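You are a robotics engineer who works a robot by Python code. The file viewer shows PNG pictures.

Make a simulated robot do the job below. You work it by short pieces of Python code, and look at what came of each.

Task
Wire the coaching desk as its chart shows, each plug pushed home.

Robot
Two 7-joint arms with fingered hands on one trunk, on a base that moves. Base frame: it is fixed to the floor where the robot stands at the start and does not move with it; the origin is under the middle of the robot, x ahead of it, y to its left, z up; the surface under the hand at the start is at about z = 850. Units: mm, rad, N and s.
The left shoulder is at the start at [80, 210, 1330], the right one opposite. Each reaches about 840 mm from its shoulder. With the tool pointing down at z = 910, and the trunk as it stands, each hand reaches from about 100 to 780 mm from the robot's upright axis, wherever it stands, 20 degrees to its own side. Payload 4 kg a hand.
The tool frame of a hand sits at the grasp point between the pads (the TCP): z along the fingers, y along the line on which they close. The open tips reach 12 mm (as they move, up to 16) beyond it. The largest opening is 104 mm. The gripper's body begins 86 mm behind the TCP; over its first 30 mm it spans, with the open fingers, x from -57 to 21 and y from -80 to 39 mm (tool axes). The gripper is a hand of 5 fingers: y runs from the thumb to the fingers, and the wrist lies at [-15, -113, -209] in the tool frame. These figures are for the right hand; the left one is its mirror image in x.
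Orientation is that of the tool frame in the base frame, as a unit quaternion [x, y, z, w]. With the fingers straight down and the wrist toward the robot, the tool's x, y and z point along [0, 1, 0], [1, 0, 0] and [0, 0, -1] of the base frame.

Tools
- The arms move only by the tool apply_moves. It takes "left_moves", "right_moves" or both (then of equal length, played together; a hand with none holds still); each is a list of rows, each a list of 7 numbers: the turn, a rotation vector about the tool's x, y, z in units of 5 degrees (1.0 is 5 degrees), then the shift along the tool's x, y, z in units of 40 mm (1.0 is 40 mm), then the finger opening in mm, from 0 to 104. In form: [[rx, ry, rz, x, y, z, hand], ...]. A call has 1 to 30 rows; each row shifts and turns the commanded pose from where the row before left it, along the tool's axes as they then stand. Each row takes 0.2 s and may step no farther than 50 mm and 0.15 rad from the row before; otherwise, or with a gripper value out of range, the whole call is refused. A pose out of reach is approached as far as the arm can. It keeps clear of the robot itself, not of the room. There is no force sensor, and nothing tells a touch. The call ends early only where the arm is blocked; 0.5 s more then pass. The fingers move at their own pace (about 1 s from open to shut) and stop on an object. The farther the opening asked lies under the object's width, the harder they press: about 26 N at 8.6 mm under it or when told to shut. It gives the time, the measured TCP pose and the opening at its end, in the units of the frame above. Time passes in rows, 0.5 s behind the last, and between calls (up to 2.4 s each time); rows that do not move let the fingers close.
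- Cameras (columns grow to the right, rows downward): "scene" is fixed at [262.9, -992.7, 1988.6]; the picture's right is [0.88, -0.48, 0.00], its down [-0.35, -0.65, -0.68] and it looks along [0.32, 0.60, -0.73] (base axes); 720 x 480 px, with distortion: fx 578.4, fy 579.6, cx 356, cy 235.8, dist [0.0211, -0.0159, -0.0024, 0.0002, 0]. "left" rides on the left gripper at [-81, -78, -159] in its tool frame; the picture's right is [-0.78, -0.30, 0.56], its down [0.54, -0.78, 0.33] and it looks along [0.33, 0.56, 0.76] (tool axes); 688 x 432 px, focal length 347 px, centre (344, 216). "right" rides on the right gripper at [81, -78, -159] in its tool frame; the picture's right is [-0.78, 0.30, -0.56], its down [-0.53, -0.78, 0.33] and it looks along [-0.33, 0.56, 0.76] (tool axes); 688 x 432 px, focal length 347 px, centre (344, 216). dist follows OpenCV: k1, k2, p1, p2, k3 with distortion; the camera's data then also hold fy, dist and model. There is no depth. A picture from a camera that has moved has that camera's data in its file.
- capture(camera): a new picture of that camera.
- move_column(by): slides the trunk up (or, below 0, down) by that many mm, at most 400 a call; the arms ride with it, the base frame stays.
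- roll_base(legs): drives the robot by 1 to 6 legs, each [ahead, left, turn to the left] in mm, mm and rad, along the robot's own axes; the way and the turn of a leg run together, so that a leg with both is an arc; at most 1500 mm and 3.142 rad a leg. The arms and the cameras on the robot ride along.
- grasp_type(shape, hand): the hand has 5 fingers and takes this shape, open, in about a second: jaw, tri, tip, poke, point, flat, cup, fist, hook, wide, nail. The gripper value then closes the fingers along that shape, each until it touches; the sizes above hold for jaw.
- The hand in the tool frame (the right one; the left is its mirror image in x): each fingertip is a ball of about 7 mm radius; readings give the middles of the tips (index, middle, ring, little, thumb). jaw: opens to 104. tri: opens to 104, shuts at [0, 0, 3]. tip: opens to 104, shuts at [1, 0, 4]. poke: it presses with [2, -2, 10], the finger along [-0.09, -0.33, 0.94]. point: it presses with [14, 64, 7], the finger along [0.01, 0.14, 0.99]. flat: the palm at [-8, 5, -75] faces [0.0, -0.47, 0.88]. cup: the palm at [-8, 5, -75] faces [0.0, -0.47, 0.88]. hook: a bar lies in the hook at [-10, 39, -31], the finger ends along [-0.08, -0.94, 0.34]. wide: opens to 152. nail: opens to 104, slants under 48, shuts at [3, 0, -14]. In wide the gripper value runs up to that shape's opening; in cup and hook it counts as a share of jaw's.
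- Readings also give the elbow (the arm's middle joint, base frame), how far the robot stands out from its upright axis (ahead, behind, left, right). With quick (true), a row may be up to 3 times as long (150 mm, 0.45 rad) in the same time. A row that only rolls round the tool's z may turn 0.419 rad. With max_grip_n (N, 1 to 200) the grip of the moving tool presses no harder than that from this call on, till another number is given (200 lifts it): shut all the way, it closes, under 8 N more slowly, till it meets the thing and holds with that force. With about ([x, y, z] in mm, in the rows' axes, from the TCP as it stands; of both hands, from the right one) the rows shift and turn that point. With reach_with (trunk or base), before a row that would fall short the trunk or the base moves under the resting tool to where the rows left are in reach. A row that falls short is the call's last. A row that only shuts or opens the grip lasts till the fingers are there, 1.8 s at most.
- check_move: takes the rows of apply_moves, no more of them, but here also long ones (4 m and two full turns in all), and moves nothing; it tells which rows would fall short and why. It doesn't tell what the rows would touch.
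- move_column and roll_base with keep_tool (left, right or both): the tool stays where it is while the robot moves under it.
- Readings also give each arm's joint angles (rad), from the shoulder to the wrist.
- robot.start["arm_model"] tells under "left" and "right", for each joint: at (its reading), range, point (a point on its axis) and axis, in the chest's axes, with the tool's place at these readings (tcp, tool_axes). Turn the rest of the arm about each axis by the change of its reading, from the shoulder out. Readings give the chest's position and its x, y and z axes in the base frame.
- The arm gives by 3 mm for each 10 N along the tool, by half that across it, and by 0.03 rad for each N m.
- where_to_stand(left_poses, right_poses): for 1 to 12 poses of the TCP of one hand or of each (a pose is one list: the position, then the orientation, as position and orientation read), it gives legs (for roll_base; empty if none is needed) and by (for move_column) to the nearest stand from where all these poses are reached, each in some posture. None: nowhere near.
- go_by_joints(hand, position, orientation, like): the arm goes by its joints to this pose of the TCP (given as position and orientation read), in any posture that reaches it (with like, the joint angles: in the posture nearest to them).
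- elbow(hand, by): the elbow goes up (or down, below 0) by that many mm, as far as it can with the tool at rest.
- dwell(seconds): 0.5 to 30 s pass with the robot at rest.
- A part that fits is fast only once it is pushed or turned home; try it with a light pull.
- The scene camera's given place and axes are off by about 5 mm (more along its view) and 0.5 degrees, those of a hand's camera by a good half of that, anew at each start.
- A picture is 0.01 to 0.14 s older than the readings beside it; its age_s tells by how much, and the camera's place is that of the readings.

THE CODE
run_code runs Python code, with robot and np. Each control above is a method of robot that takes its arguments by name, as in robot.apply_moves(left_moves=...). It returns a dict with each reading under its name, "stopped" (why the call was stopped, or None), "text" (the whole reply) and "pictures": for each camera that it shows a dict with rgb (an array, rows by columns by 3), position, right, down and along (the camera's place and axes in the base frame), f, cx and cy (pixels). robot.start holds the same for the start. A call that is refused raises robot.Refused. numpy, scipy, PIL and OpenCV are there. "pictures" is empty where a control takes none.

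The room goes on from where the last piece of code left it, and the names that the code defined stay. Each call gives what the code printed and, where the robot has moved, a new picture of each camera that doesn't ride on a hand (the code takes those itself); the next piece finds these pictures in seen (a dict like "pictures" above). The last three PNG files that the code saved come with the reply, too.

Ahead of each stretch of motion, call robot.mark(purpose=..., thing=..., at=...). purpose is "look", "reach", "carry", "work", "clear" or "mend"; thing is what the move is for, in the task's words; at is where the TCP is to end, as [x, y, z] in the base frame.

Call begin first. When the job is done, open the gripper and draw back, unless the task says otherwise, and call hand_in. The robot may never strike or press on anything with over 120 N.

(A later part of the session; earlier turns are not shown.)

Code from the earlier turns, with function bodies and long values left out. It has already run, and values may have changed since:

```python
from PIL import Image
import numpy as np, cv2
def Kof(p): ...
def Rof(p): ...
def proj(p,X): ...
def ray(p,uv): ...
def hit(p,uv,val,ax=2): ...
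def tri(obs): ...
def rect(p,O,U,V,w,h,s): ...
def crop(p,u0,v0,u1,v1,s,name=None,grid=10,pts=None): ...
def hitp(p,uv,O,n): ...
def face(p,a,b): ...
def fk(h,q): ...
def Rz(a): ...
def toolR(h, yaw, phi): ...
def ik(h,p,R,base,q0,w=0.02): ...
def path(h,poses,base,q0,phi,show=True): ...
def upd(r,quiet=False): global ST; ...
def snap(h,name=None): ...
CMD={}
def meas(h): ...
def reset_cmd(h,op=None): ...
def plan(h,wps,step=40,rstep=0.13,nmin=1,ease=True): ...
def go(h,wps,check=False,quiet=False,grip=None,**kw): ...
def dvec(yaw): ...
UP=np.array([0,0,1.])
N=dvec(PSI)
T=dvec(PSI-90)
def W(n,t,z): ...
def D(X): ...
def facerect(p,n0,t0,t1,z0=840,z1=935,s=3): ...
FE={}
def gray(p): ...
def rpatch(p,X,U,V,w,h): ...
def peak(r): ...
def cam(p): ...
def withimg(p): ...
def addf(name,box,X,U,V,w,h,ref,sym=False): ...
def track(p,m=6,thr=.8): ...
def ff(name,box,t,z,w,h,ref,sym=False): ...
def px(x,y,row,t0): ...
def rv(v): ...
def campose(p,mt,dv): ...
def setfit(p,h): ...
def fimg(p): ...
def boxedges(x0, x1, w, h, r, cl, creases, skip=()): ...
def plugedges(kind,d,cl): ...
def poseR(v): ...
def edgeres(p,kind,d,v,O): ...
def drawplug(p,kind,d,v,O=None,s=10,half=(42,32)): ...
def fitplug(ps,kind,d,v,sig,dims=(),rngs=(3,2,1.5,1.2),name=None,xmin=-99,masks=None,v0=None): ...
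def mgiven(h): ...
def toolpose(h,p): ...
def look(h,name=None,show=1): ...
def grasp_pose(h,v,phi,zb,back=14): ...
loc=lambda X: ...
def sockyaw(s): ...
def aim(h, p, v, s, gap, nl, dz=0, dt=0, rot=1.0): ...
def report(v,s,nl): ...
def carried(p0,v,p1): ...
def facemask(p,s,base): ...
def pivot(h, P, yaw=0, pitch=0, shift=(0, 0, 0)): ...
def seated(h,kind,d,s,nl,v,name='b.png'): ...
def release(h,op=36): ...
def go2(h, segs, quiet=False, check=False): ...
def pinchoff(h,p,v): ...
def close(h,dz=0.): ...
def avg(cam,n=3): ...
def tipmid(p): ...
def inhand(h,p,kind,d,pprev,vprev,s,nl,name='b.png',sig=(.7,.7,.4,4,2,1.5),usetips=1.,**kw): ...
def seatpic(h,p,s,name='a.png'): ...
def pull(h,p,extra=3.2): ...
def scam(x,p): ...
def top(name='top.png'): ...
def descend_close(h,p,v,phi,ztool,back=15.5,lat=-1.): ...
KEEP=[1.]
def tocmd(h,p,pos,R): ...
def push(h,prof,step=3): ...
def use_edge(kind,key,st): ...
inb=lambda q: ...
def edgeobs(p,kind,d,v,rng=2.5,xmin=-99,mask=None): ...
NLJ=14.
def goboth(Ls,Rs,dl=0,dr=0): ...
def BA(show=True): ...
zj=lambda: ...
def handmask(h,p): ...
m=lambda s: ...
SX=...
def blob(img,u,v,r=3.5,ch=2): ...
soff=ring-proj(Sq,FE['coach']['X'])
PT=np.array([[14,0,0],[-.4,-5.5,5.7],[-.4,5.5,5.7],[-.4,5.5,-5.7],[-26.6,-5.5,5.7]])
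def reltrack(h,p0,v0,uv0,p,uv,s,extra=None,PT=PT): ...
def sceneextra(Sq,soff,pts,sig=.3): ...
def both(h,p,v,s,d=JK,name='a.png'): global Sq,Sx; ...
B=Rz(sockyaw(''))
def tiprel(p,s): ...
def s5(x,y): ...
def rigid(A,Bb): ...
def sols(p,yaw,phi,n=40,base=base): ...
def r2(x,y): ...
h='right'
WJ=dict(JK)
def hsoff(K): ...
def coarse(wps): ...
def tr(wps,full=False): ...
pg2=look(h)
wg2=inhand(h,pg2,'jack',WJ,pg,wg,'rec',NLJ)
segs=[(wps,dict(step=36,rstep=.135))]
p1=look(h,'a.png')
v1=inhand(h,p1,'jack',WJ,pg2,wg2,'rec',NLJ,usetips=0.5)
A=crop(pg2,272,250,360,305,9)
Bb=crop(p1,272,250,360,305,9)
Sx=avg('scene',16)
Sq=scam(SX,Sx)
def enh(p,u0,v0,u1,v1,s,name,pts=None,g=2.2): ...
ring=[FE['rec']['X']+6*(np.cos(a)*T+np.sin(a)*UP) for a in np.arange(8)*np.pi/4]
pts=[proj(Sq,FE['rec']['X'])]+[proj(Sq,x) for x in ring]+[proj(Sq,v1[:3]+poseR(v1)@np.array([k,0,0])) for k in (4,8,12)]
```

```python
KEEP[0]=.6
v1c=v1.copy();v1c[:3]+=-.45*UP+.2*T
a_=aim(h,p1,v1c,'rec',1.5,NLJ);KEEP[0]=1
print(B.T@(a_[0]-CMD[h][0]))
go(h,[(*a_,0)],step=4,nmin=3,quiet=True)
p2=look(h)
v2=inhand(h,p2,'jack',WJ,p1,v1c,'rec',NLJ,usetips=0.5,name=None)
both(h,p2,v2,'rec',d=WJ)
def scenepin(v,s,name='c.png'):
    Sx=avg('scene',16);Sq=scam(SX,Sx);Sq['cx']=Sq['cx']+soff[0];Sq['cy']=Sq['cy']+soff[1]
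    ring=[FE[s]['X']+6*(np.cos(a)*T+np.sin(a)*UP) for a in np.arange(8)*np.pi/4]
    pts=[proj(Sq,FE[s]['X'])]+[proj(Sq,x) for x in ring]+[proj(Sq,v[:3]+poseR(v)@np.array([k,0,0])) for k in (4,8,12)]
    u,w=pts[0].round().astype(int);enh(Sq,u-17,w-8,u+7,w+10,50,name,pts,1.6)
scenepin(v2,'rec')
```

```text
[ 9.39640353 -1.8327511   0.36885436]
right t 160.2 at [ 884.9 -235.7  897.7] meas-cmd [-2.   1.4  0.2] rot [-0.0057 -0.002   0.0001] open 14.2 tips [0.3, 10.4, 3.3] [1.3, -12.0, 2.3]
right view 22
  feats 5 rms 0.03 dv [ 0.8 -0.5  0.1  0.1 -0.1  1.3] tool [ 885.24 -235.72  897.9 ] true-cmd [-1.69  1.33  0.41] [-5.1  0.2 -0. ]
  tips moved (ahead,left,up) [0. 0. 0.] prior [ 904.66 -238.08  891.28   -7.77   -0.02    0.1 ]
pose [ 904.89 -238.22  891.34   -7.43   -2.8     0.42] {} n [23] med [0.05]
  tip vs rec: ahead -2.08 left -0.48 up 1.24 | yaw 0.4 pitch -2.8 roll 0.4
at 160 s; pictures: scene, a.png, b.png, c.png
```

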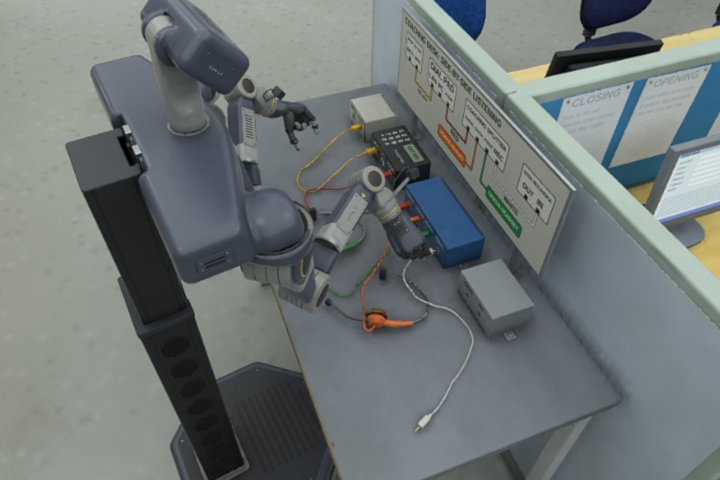

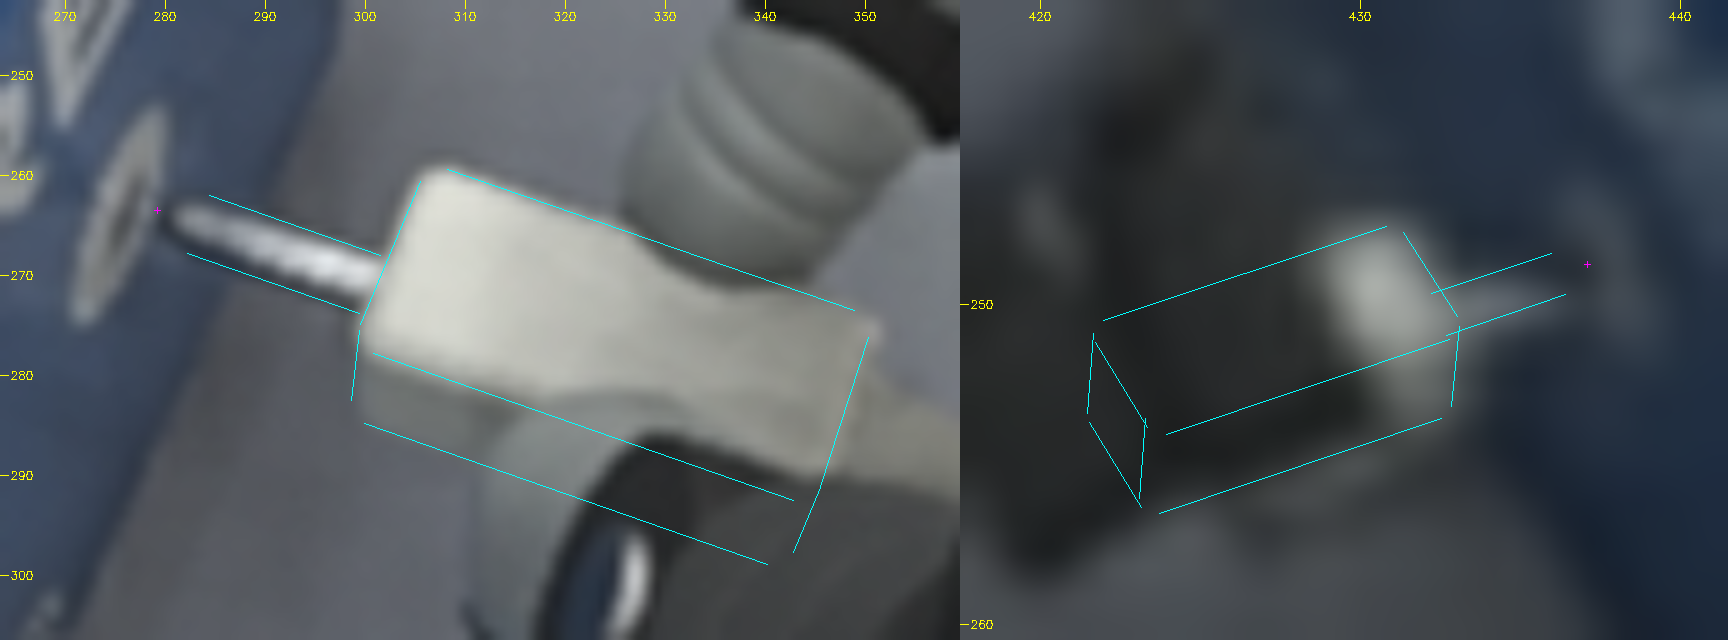

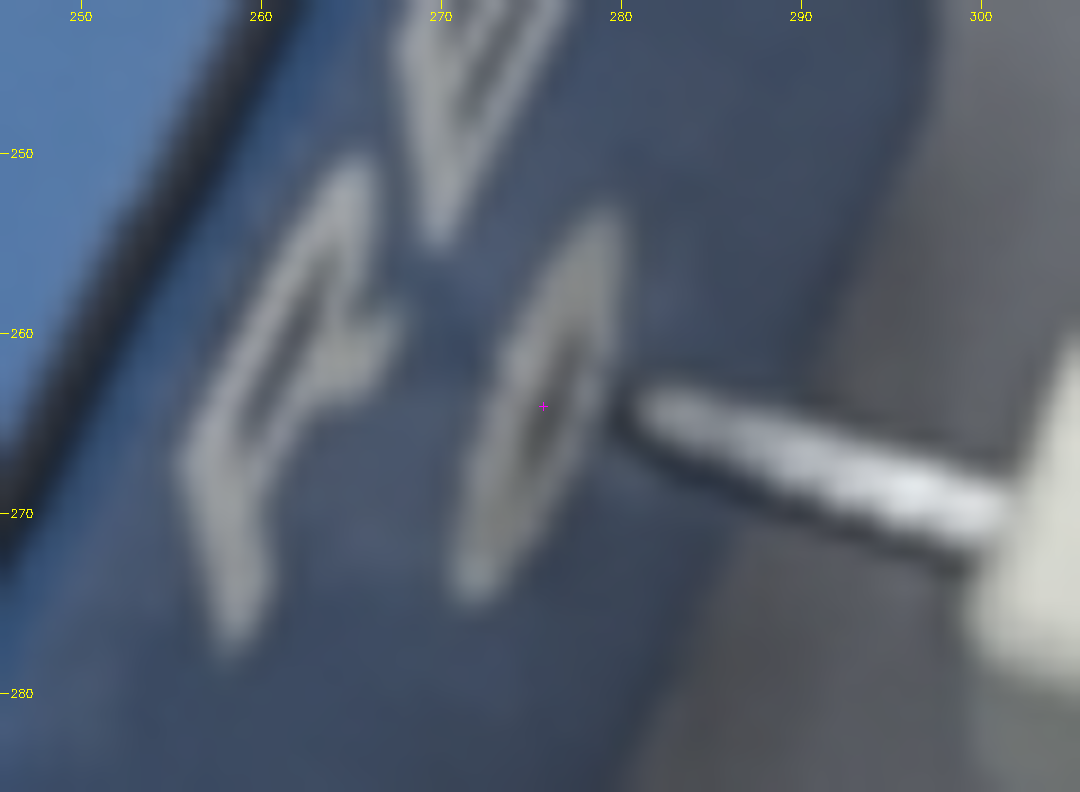

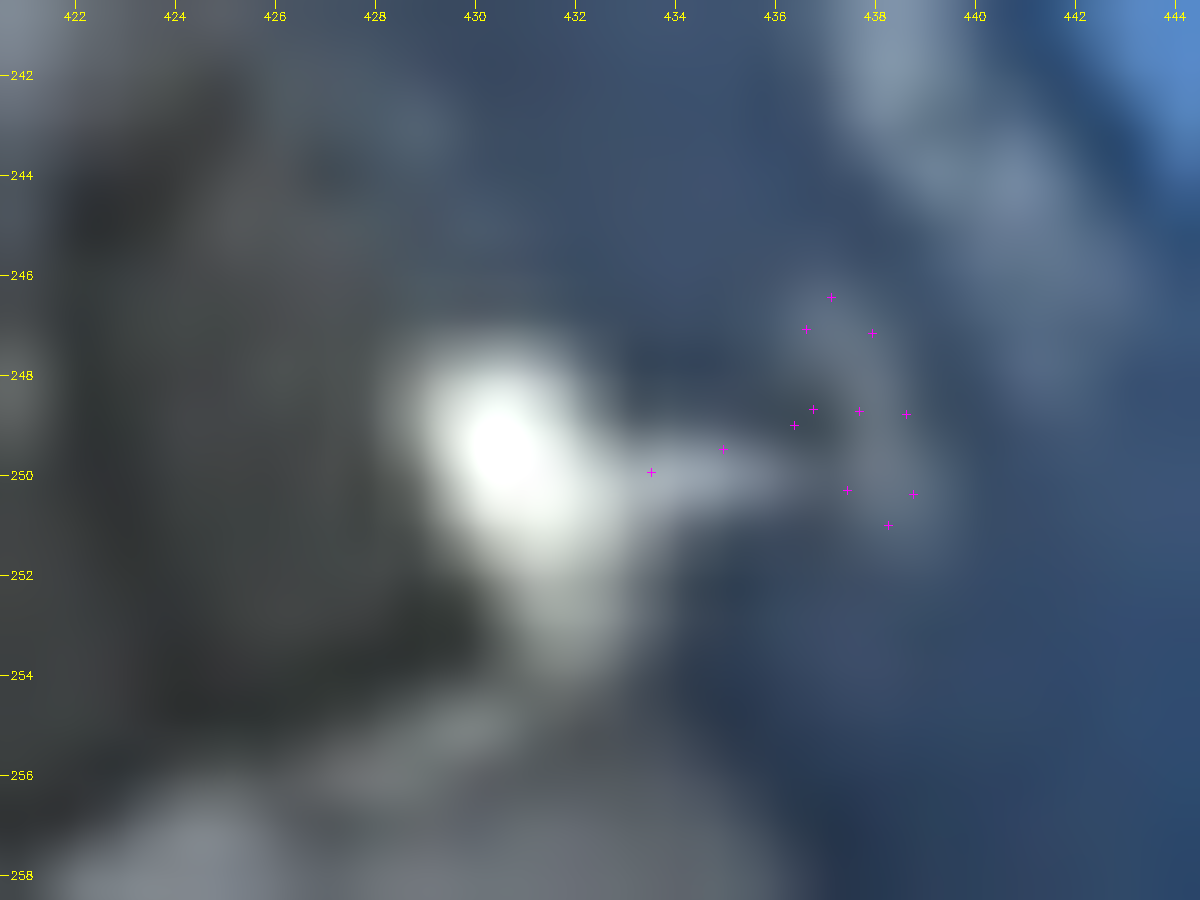

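```python
robot.mark(purpose='work',thing='white plug into REC',at=[float(x) for x in CMD[h][0]+17*N])
p3=push(h,[(1.5,-.7,-.2,0),(6.5,-.8,-.2,0)],step=2)
v3=inhand(h,p3,'jack',WJ,p2,v2,'rec',NLJ,usetips=0.5,name=None);tiprel(p2,'rec');tiprel(p3,'rec')
both(h,p3,v3,'rec',d=WJ)
```

```text
right t 161.3 at [ 890.9 -236.   897.6] meas-cmd [-2.6  1.2  0.3] rot [-0.0075  0.0001 -0.0005] open 14.6 tips [0.3, 10.4, 3.3] [1.3, -12.0, 2.3]
right view 23
  feats 3 rms 0.03 dv [-0.5 -0.1 -0.2  0.9  0.2 -0.6] tool [ 891.43 -236.42  898.71] true-cmd [-2.06  0.73  1.42] [-5.6 -0.3 -0.4]
  tips moved (ahead,left,up) [0. 0. 0.] prior [ 911.09 -238.96  892.15   -7.46   -2.84    0.4 ]
pose [ 910.34 -238.37  892.06   -5.02   -2.62    0.43] {} n [19] med [0.04]
  tip vs rec: ahead 3.32 left 0.71 up 1.91 | yaw 2.8 pitch -2.6 roll 0.4
tipmid rel rec [-33.8    0.01   5.09] true-cmd [-1.88  1.12  0.43]
tipmid rel rec [-27.56   0.13   5.88] true-cmd [-2.14  0.45  1.42]
at 161 s; pictures: scene, a.png, b.png
```

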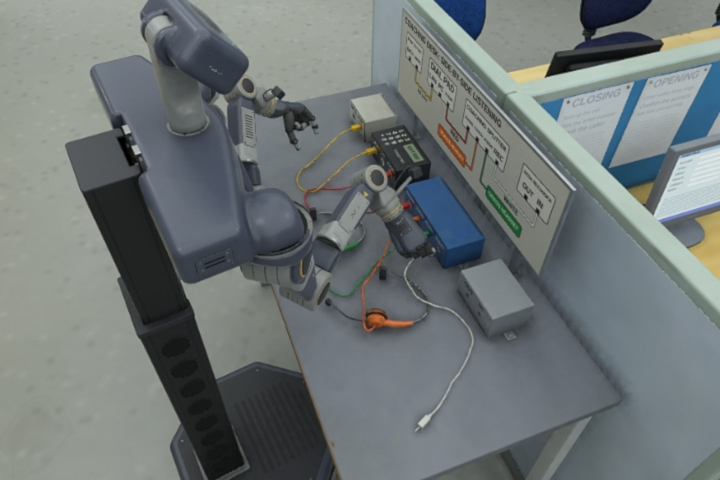

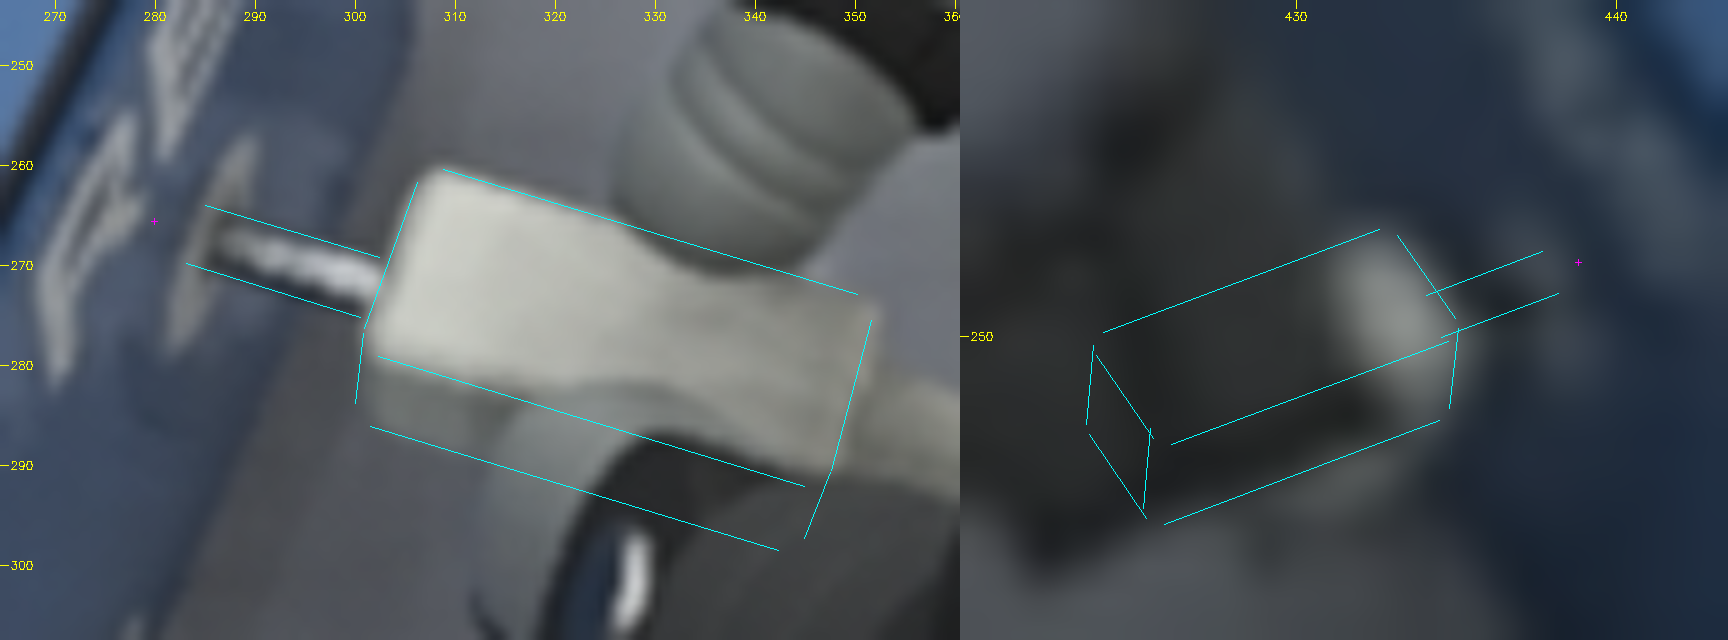

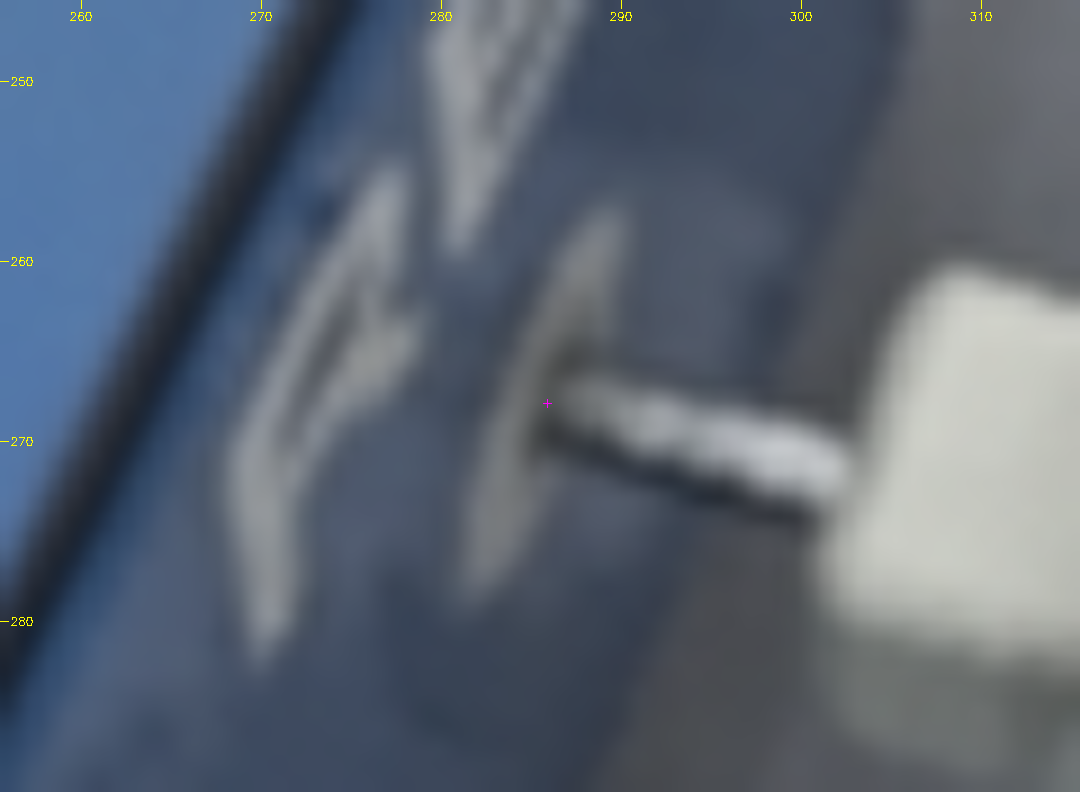

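```python
p4=push(h,[(4,-1.2,-.4,1.),(11,-2.3,-1.,2.4),(16.5,-2.6,-1.2,2.8)],step=3)
v3b=v3.copy();v3b[4]=-1;v3b[2]-=.8
v4=inhand(h,p4,'jack',WJ,p3,v3b,'rec',NLJ,usetips=1,name='b.png',sig=(2,.7,.4,4,2,1.5));tiprel(p4,'rec')
seatpic(h,p4,'rec','c.png')
```

```text
right t 162.7 at [ 902.7 -234.5  896.9] meas-cmd [-7.5  2.3  0.8] rot [-0.0029  0.0088 -0.0046] open 12.1 tips [0.4, 10.9, 3.3] [-0.9, -10.5, 1.0]
right view 24
  feats 0 rms -1.00 dv [0. 0. 0. 0. 0. 0.] tool [ 903.12 -235.86  897.47] true-cmd [-7.06  0.97  1.38] [-1.1 10.  -3.9]
  tips moved (ahead,left,up) [-1.28 -0.94  0.06] prior [ 920.44 -239.57  889.89   -8.02   -0.39    0.61]
pose [ 920.53 -239.51  889.91   -3.     -0.62    0.97] {} n [18] med [0.22]
  tip vs rec: ahead 13.55 left 1.46 up -0.70 | yaw 4.9 pitch -0.6 roll 1.0
tipmid rel rec [-17.32   1.24   4.71] true-cmd [-7.13 -0.    1.38]
at 163 s; pictures: scene, b.png, c.png
```

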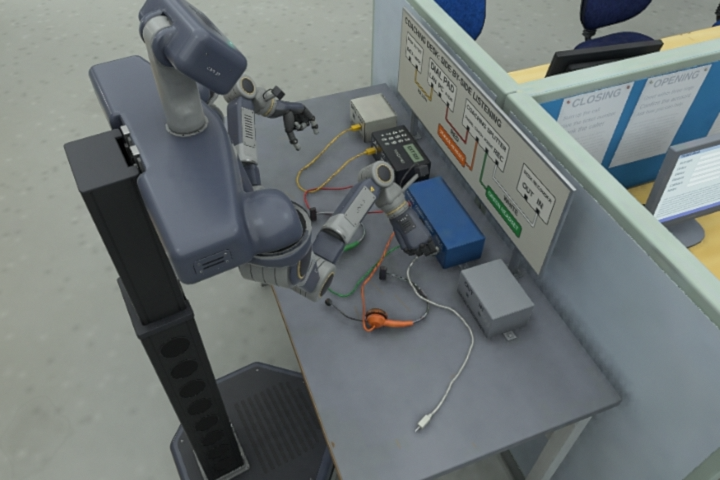

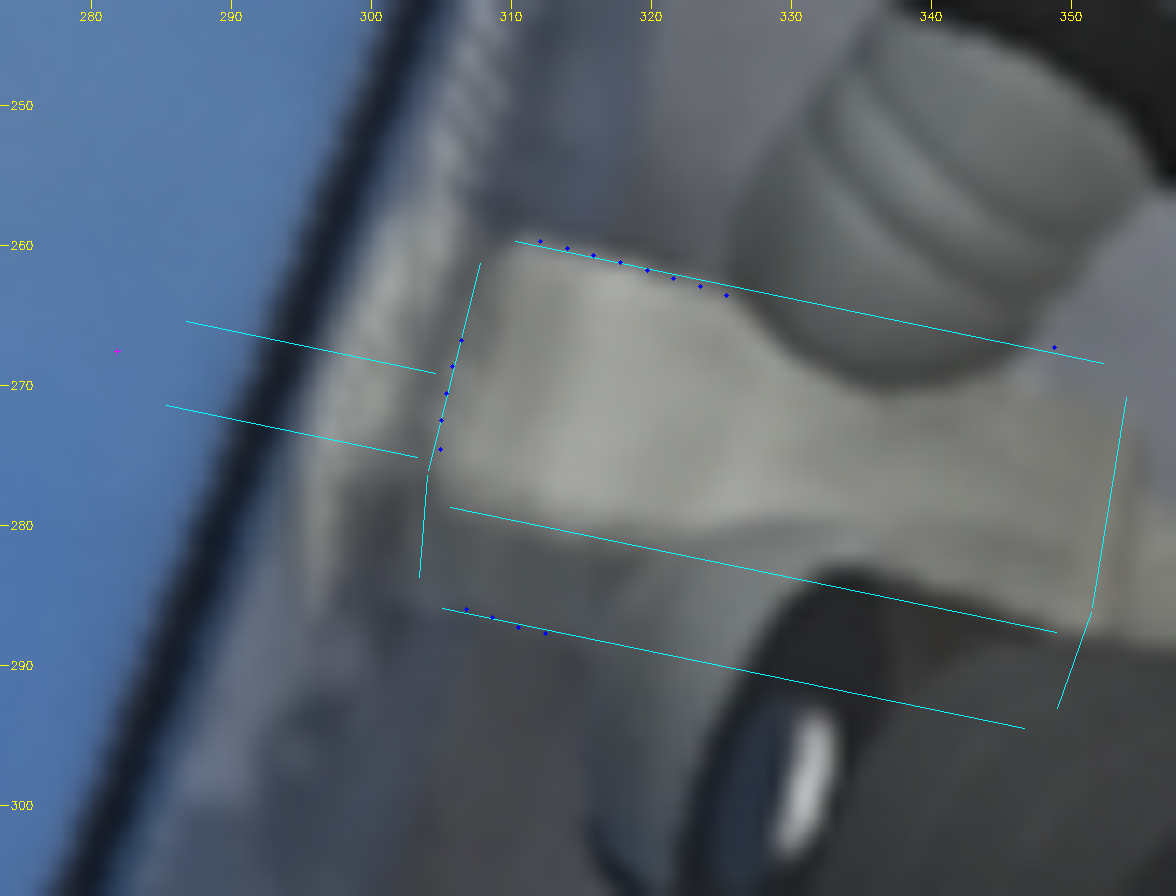

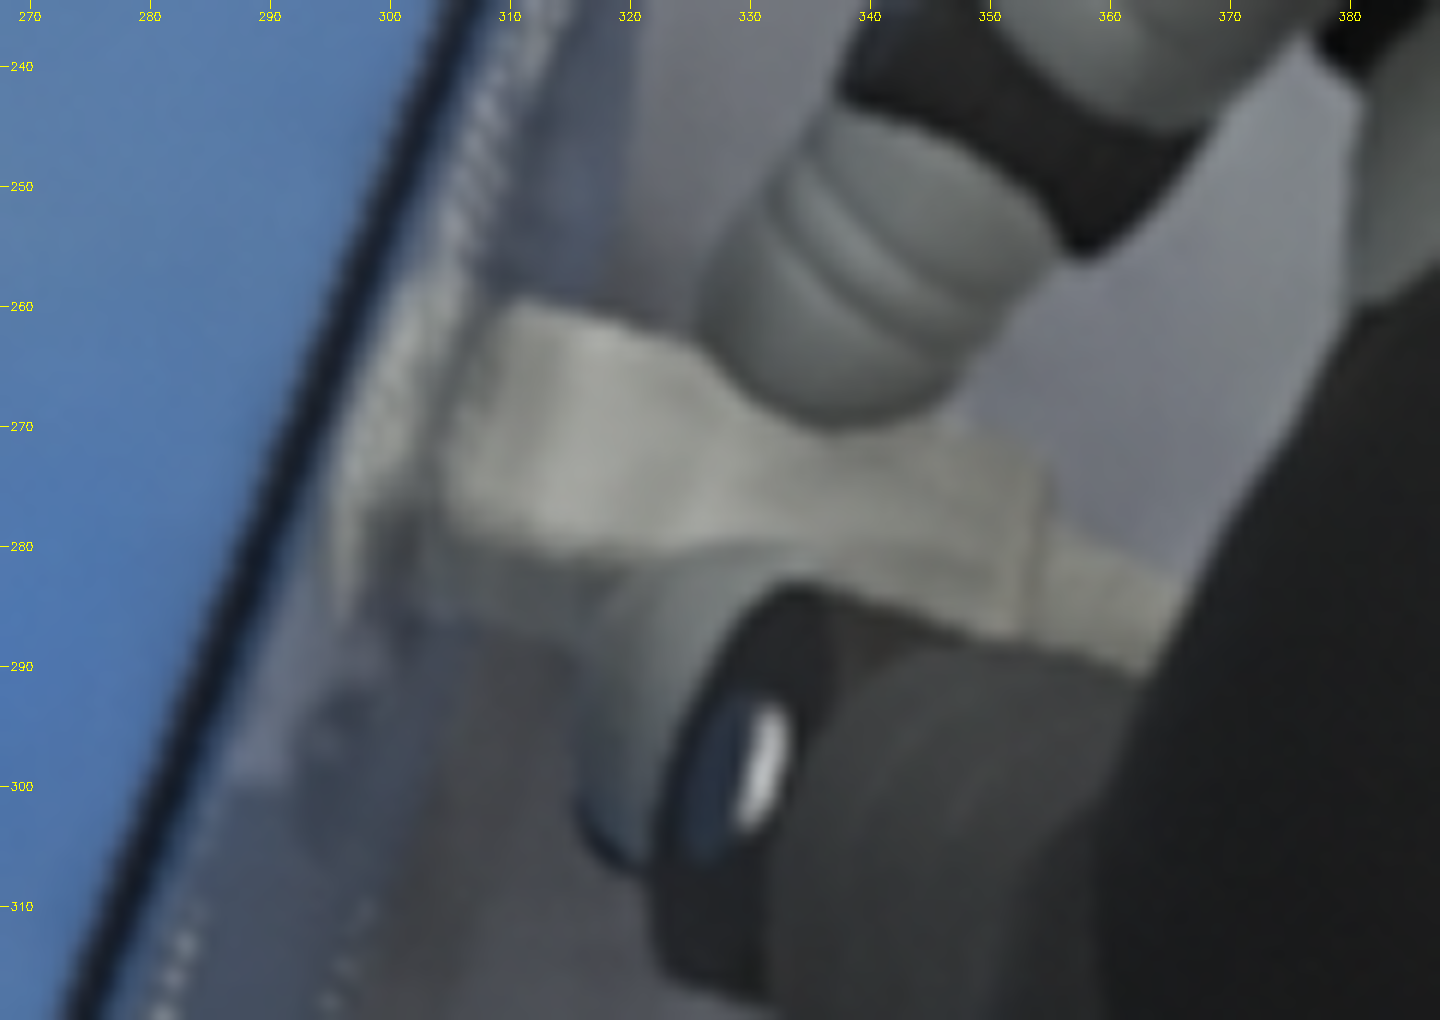

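```python
v4[3]=-7
p5=push(h,[(2,0,0,0)],step=2)
v5=inhand(h,p5,'jack',WJ,p4,v4,'rec',NLJ,name=None);tiprel(p5,'rec')
A=seatpic(h,p5,'rec','a.png')
p6=pull(h,p5,extra=2.8)
v6=inhand(h,p6,'jack',WJ,p5,v5,'rec',NLJ,name=None);tiprel(p6,'rec')
seatpic(h,p6,'rec','b.png');top('c.png')
```

```text
right t 163.1 at [ 903.1 -234.6  897.1] meas-cmd [-9.1  2.5  1. ] rot [-0.0028  0.0108 -0.0047] open 12.1 tips [0.4, 10.9, 3.3] [-0.9, -10.5, 1.0]
  settled after 3 rounds 0
right view 25
  feats 0 rms -1.00 dv [0. 0. 0. 0. 0. 0.] tool [ 903.74 -235.26  897.76] true-cmd [-8.42  1.85  1.67] [-1.3  9.4 -4.6]
  tips moved (ahead,left,up) [0. 0. 0.] prior [ 921.19 -238.94  890.23   -7.04   -0.66    0.97]
pose [ 922.21 -238.97  890.38   -8.      1.61    6.69] {} n [21] med [0.15]
  tip vs rec: ahead 15.19 left 1.00 up -0.76 | yaw -0.1 pitch 1.6 roll 6.7
tipmid rel rec [-16.78   1.92   5.02] true-cmd [-8.6   0.68  1.67]
right t 164.2 at [ 901.  -235.4  896.6] meas-cmd [ 0.  -0.5 -0.8] rot [0.0009 0.0046 0.0028] open 12.2 tips [2.6, 10.3, 3.3] [2.0, -9.8, 1.9]
  settled after 3 rounds 13
right view 26
  feats 0 rms -1.00 dv [0. 0. 0. 0. 0. 0.] tool [ 900.99 -235.46  897.06] true-cmd [ 0.03 -0.52 -0.37] [-0.6  3.4  0.3]
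  tips moved (ahead,left,up) [ 2.43 -0.15  0.88] prior [ 921.91 -239.56  890.67   -7.73    1.28    6.77]
pose [ 922.51 -239.93  890.62  -10.98    2.15    1.64] {} n [23] med [0.1]
  tip vs rec: ahead 15.60 left -0.64 up -0.66 | yaw -3.1 pitch 2.2 roll 1.6
tipmid rel rec [-17.03   1.2    5.2 ] true-cmd [ 0.1  -0.51 -0.37]
at 164 s; pictures: scene, a.png, b.png, c.png
```

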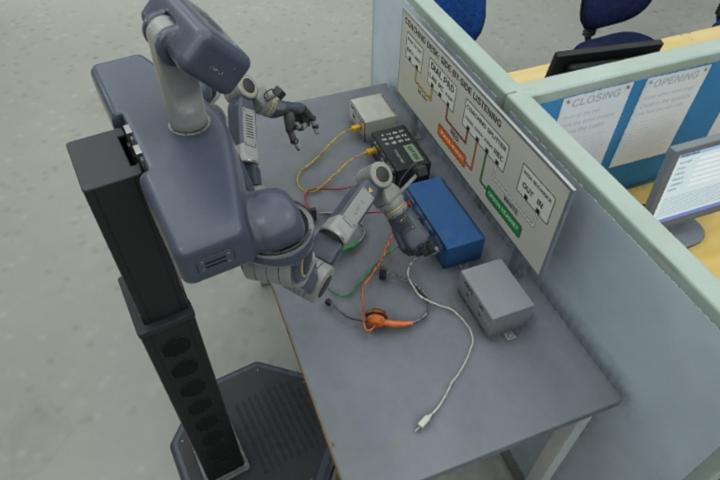

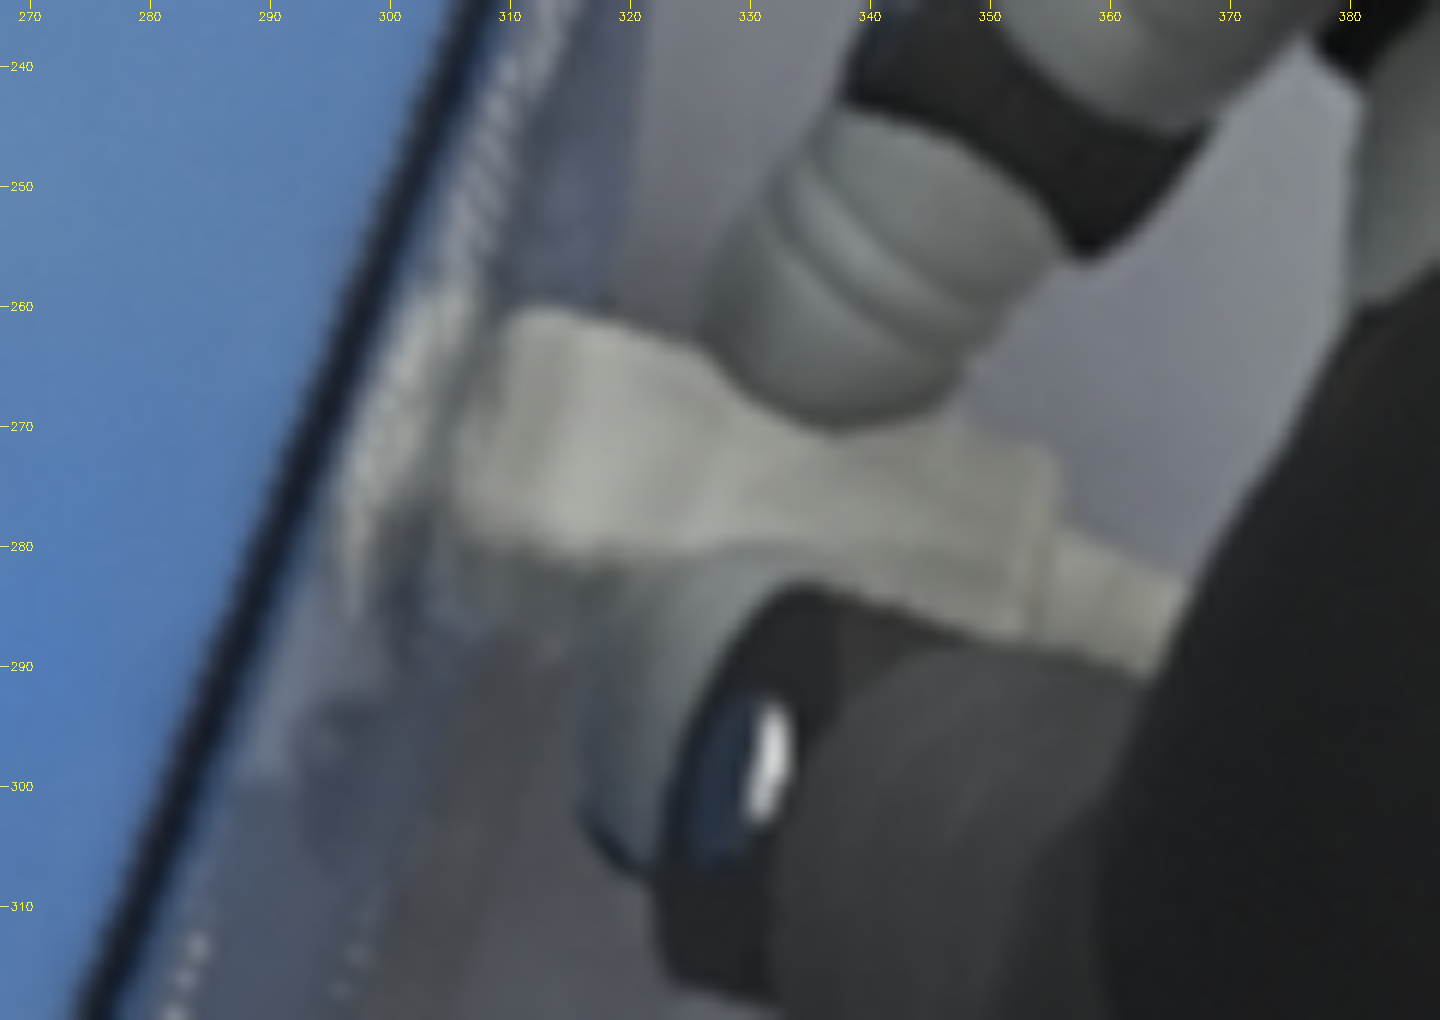

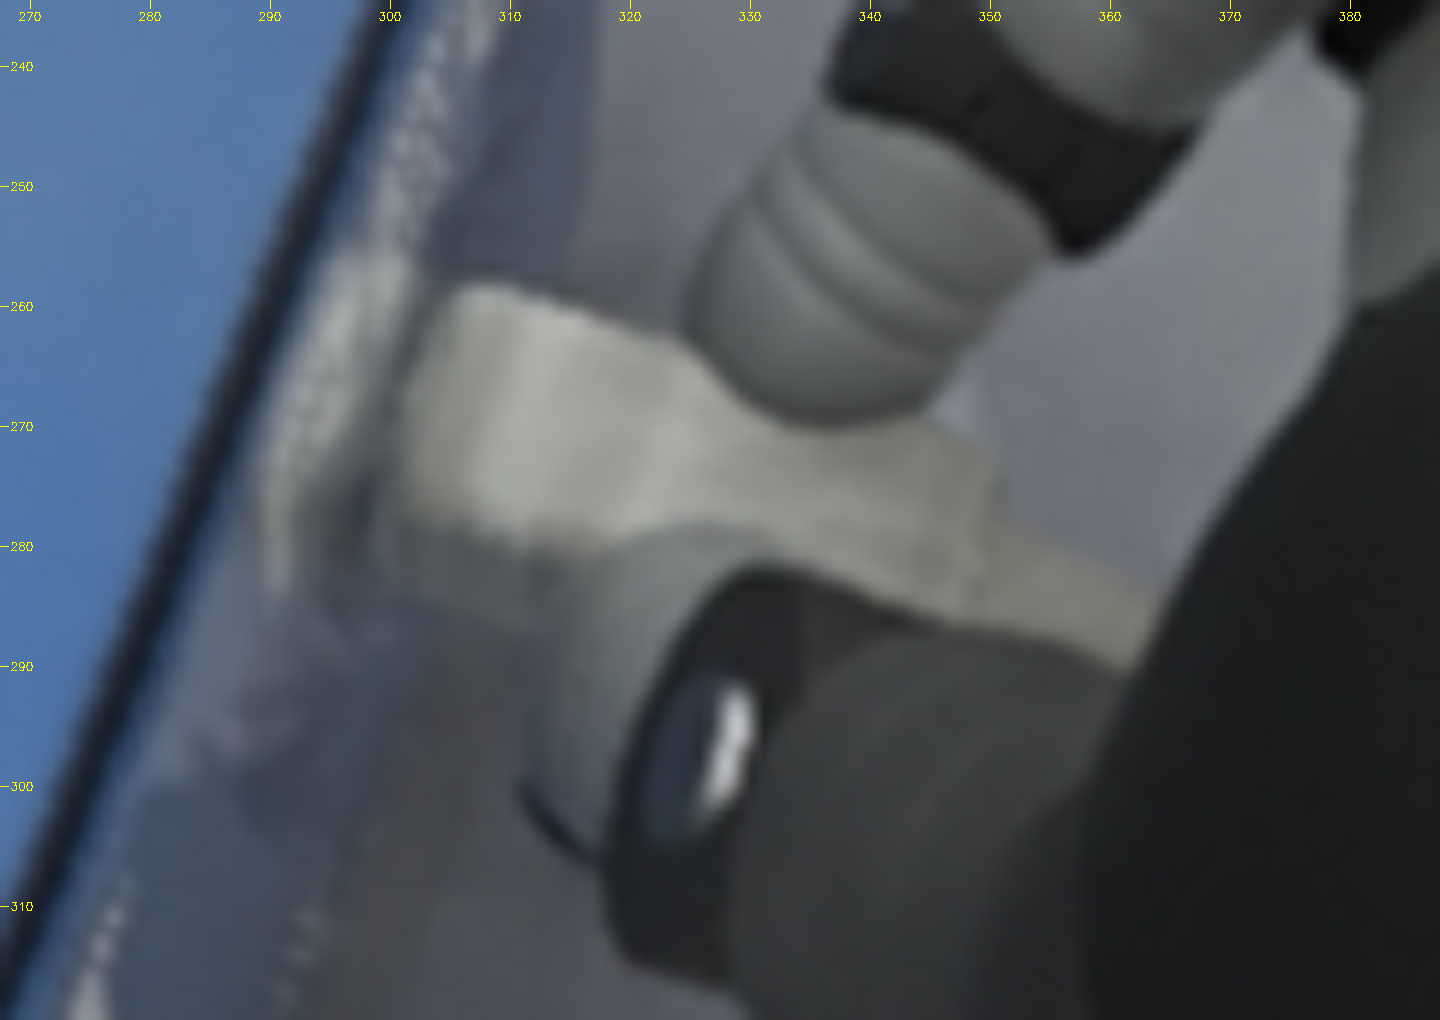

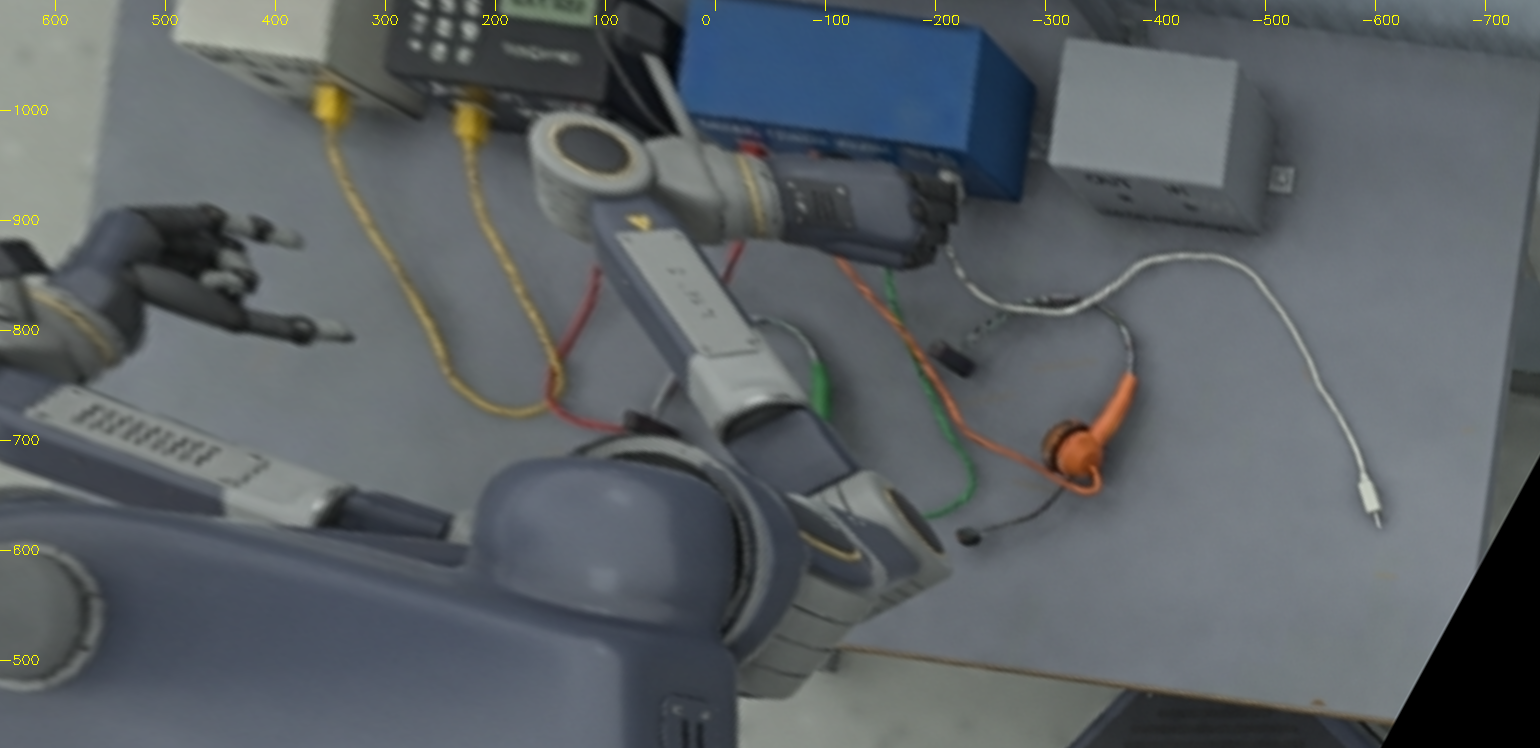

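```python
c6=cam(p1)
F=hit(c6,r2(1134,117),857.2);Bk=hit(c6,r2(1092,116),857.2);print(F,Bk)
w2=np.array([637,-598,zj(),197,0,0])
Sx=avg('scene',16);Sq=scam(SX,Sx);Sq['cx']=Sq['cx']+soff[0];Sq['cy']=Sq['cy']+soff[1]
w2[:2]=F[:2];w2,_=fitplug([p1,p6],'jack',WJ,w2,(5,5,.3,6,.3,.3),name='a.png')
Image.fromarray(drawplug(Sq,'jack',WJ,w2,s=24,half=(18,16))).save('b.png')
gp,gR=grasp_pose(h,w2,30,857.8,16);print(gp)
cp,cR,_=CMD[h];CMD[h][2]=36
pre=(gp+[0,0,20],gR,34)
out=[(cp+np.array([0,0,38])-16*N,cR,36),(np.array([830,-340,955.]),toolR(h,22,30),36),(np.array([795,-470,948.]),toolR(h,65,30),36),(np.array([745,-555,935.]),toolR(h,115,30),34),(np.array([685,-590,915.]),toolR(h,165,30),34),pre]
ret=[(gp,gR,0),(gp+[2,0,28],gR,0),(np.array([700,-560,915.]),toolR(h,145,30),0),(np.array([755,-510,922.]),toolR(h,90,30),0),(np.array([810,-460,915.]),toolR(h,35,30),0),(np.array([848,-443,897.]),toolR(h,-8,30),0),(np.array([884,-446,897.]),toolR(h,-11,30),0)]
tr(out);tr(out+ret);CMD[h][2]=0
```

```text
[ 629.76905828 -602.23346614  857.2       ] [ 658.65783659 -594.31443608  857.2       ]
pose [ 632.68 -602.66  856.56  194.53   -0.03   -0.16] {} n [18, 16] med [0.26, 0.3]
[ 650.56375302 -597.51170884  860.91410162]
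every row is in reach
every row is in reach
at 164 s; pictures: scene, a.png, b.png
```

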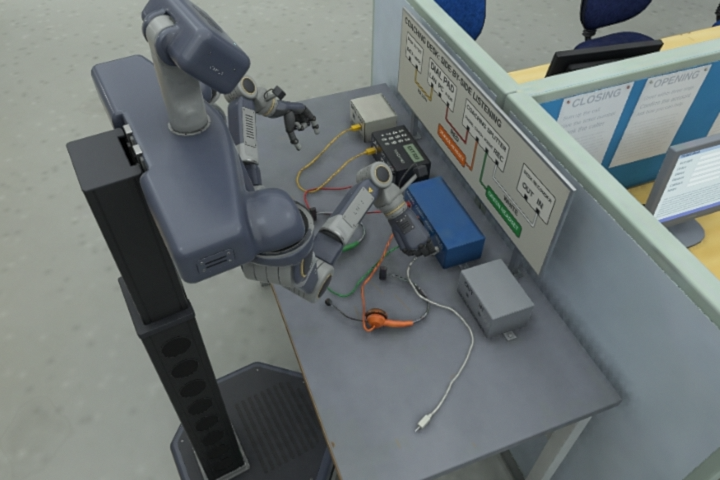

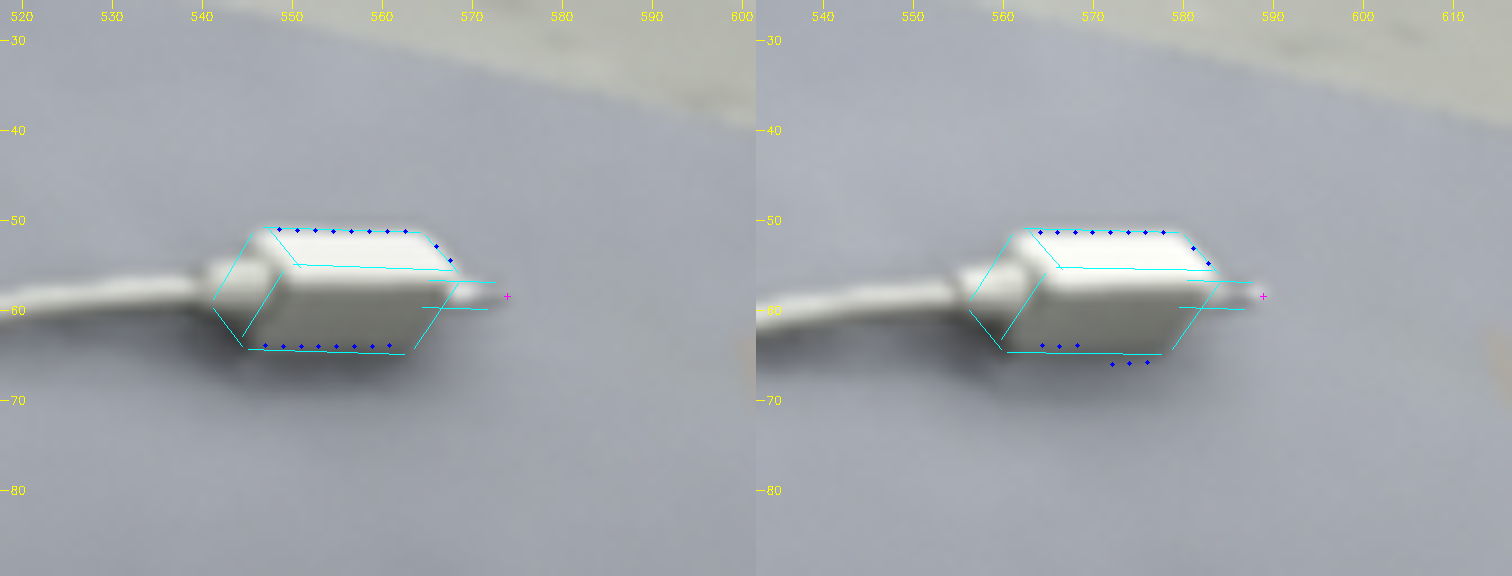

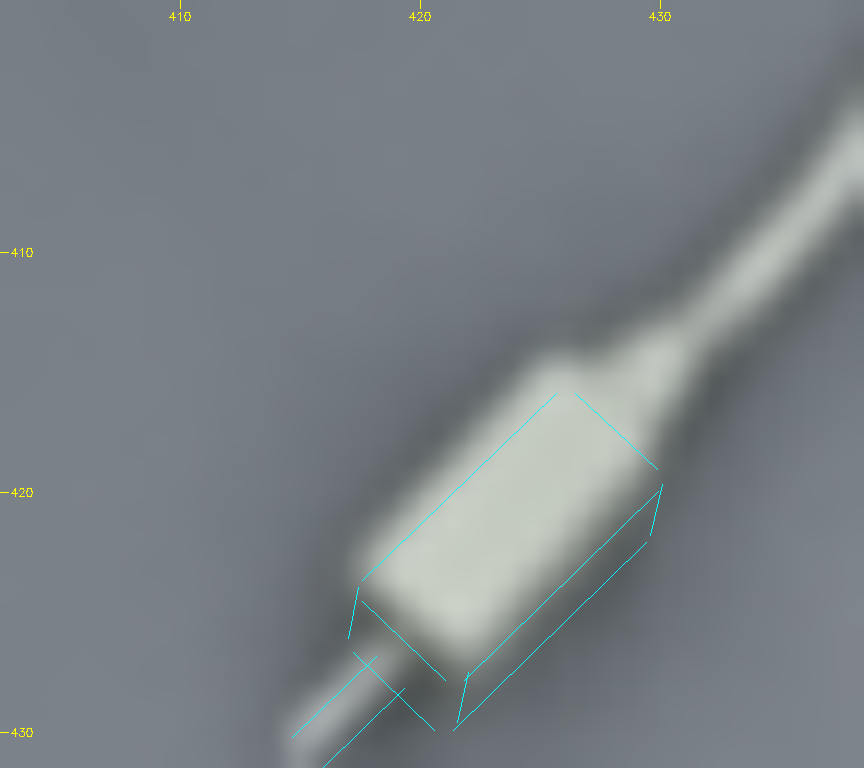

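```python
w2=np.array([633.5,-600.5,zj(),196,0,0]);gp,gR=grasp_pose(h,w2,30,857.8,16);out[-1]=(gp+[0,0,19],gR,34)
release(h,36)
robot.mark(purpose='reach',thing='white lead, second plug',at=[float(x) for x in gp])
rows,_=plan(h,out,step=44,rstep=.145);print(len(rows))
go2(h,[(out,dict(step=44,rstep=.145))])
pw=look(h,'a.png')
w2,_=fitplug([pw],'jack',WJ,w2,(4,4,.3,5,.3,.3),name='b.png',masks=[handmask(h,pw)])
```

```text
released, opening 35.2
27
right t 172.3 at [ 650.  -594.   880.7] meas-cmd [-1.2  0.9  0.8] rot [ 0.001   0.0057 -0.0014] open 33.9 tips [0.3, 25.2, 3.8] [0.1, -24.9, 3.1]
  q [ 1.3   1.15 -1.74  1.05  1.69 -1.93 -1.81] elb [510.6, -645.9, 1146.3] chest [372.3, -169.7, 1268.4]
right view 27
  feats 0 rms -1.00 dv [0. 0. 0. 0. 0. 0.] tool [ 650.73 -594.77  880.68] true-cmd [-0.52  0.12  0.77] [ 1.5  5.  -1.2]
pose [ 632.52 -600.56  856.9   197.39    0.03    0.24] {} n [38] med [0.11]
at 172 s; pictures: scene, a.png, b.png
```

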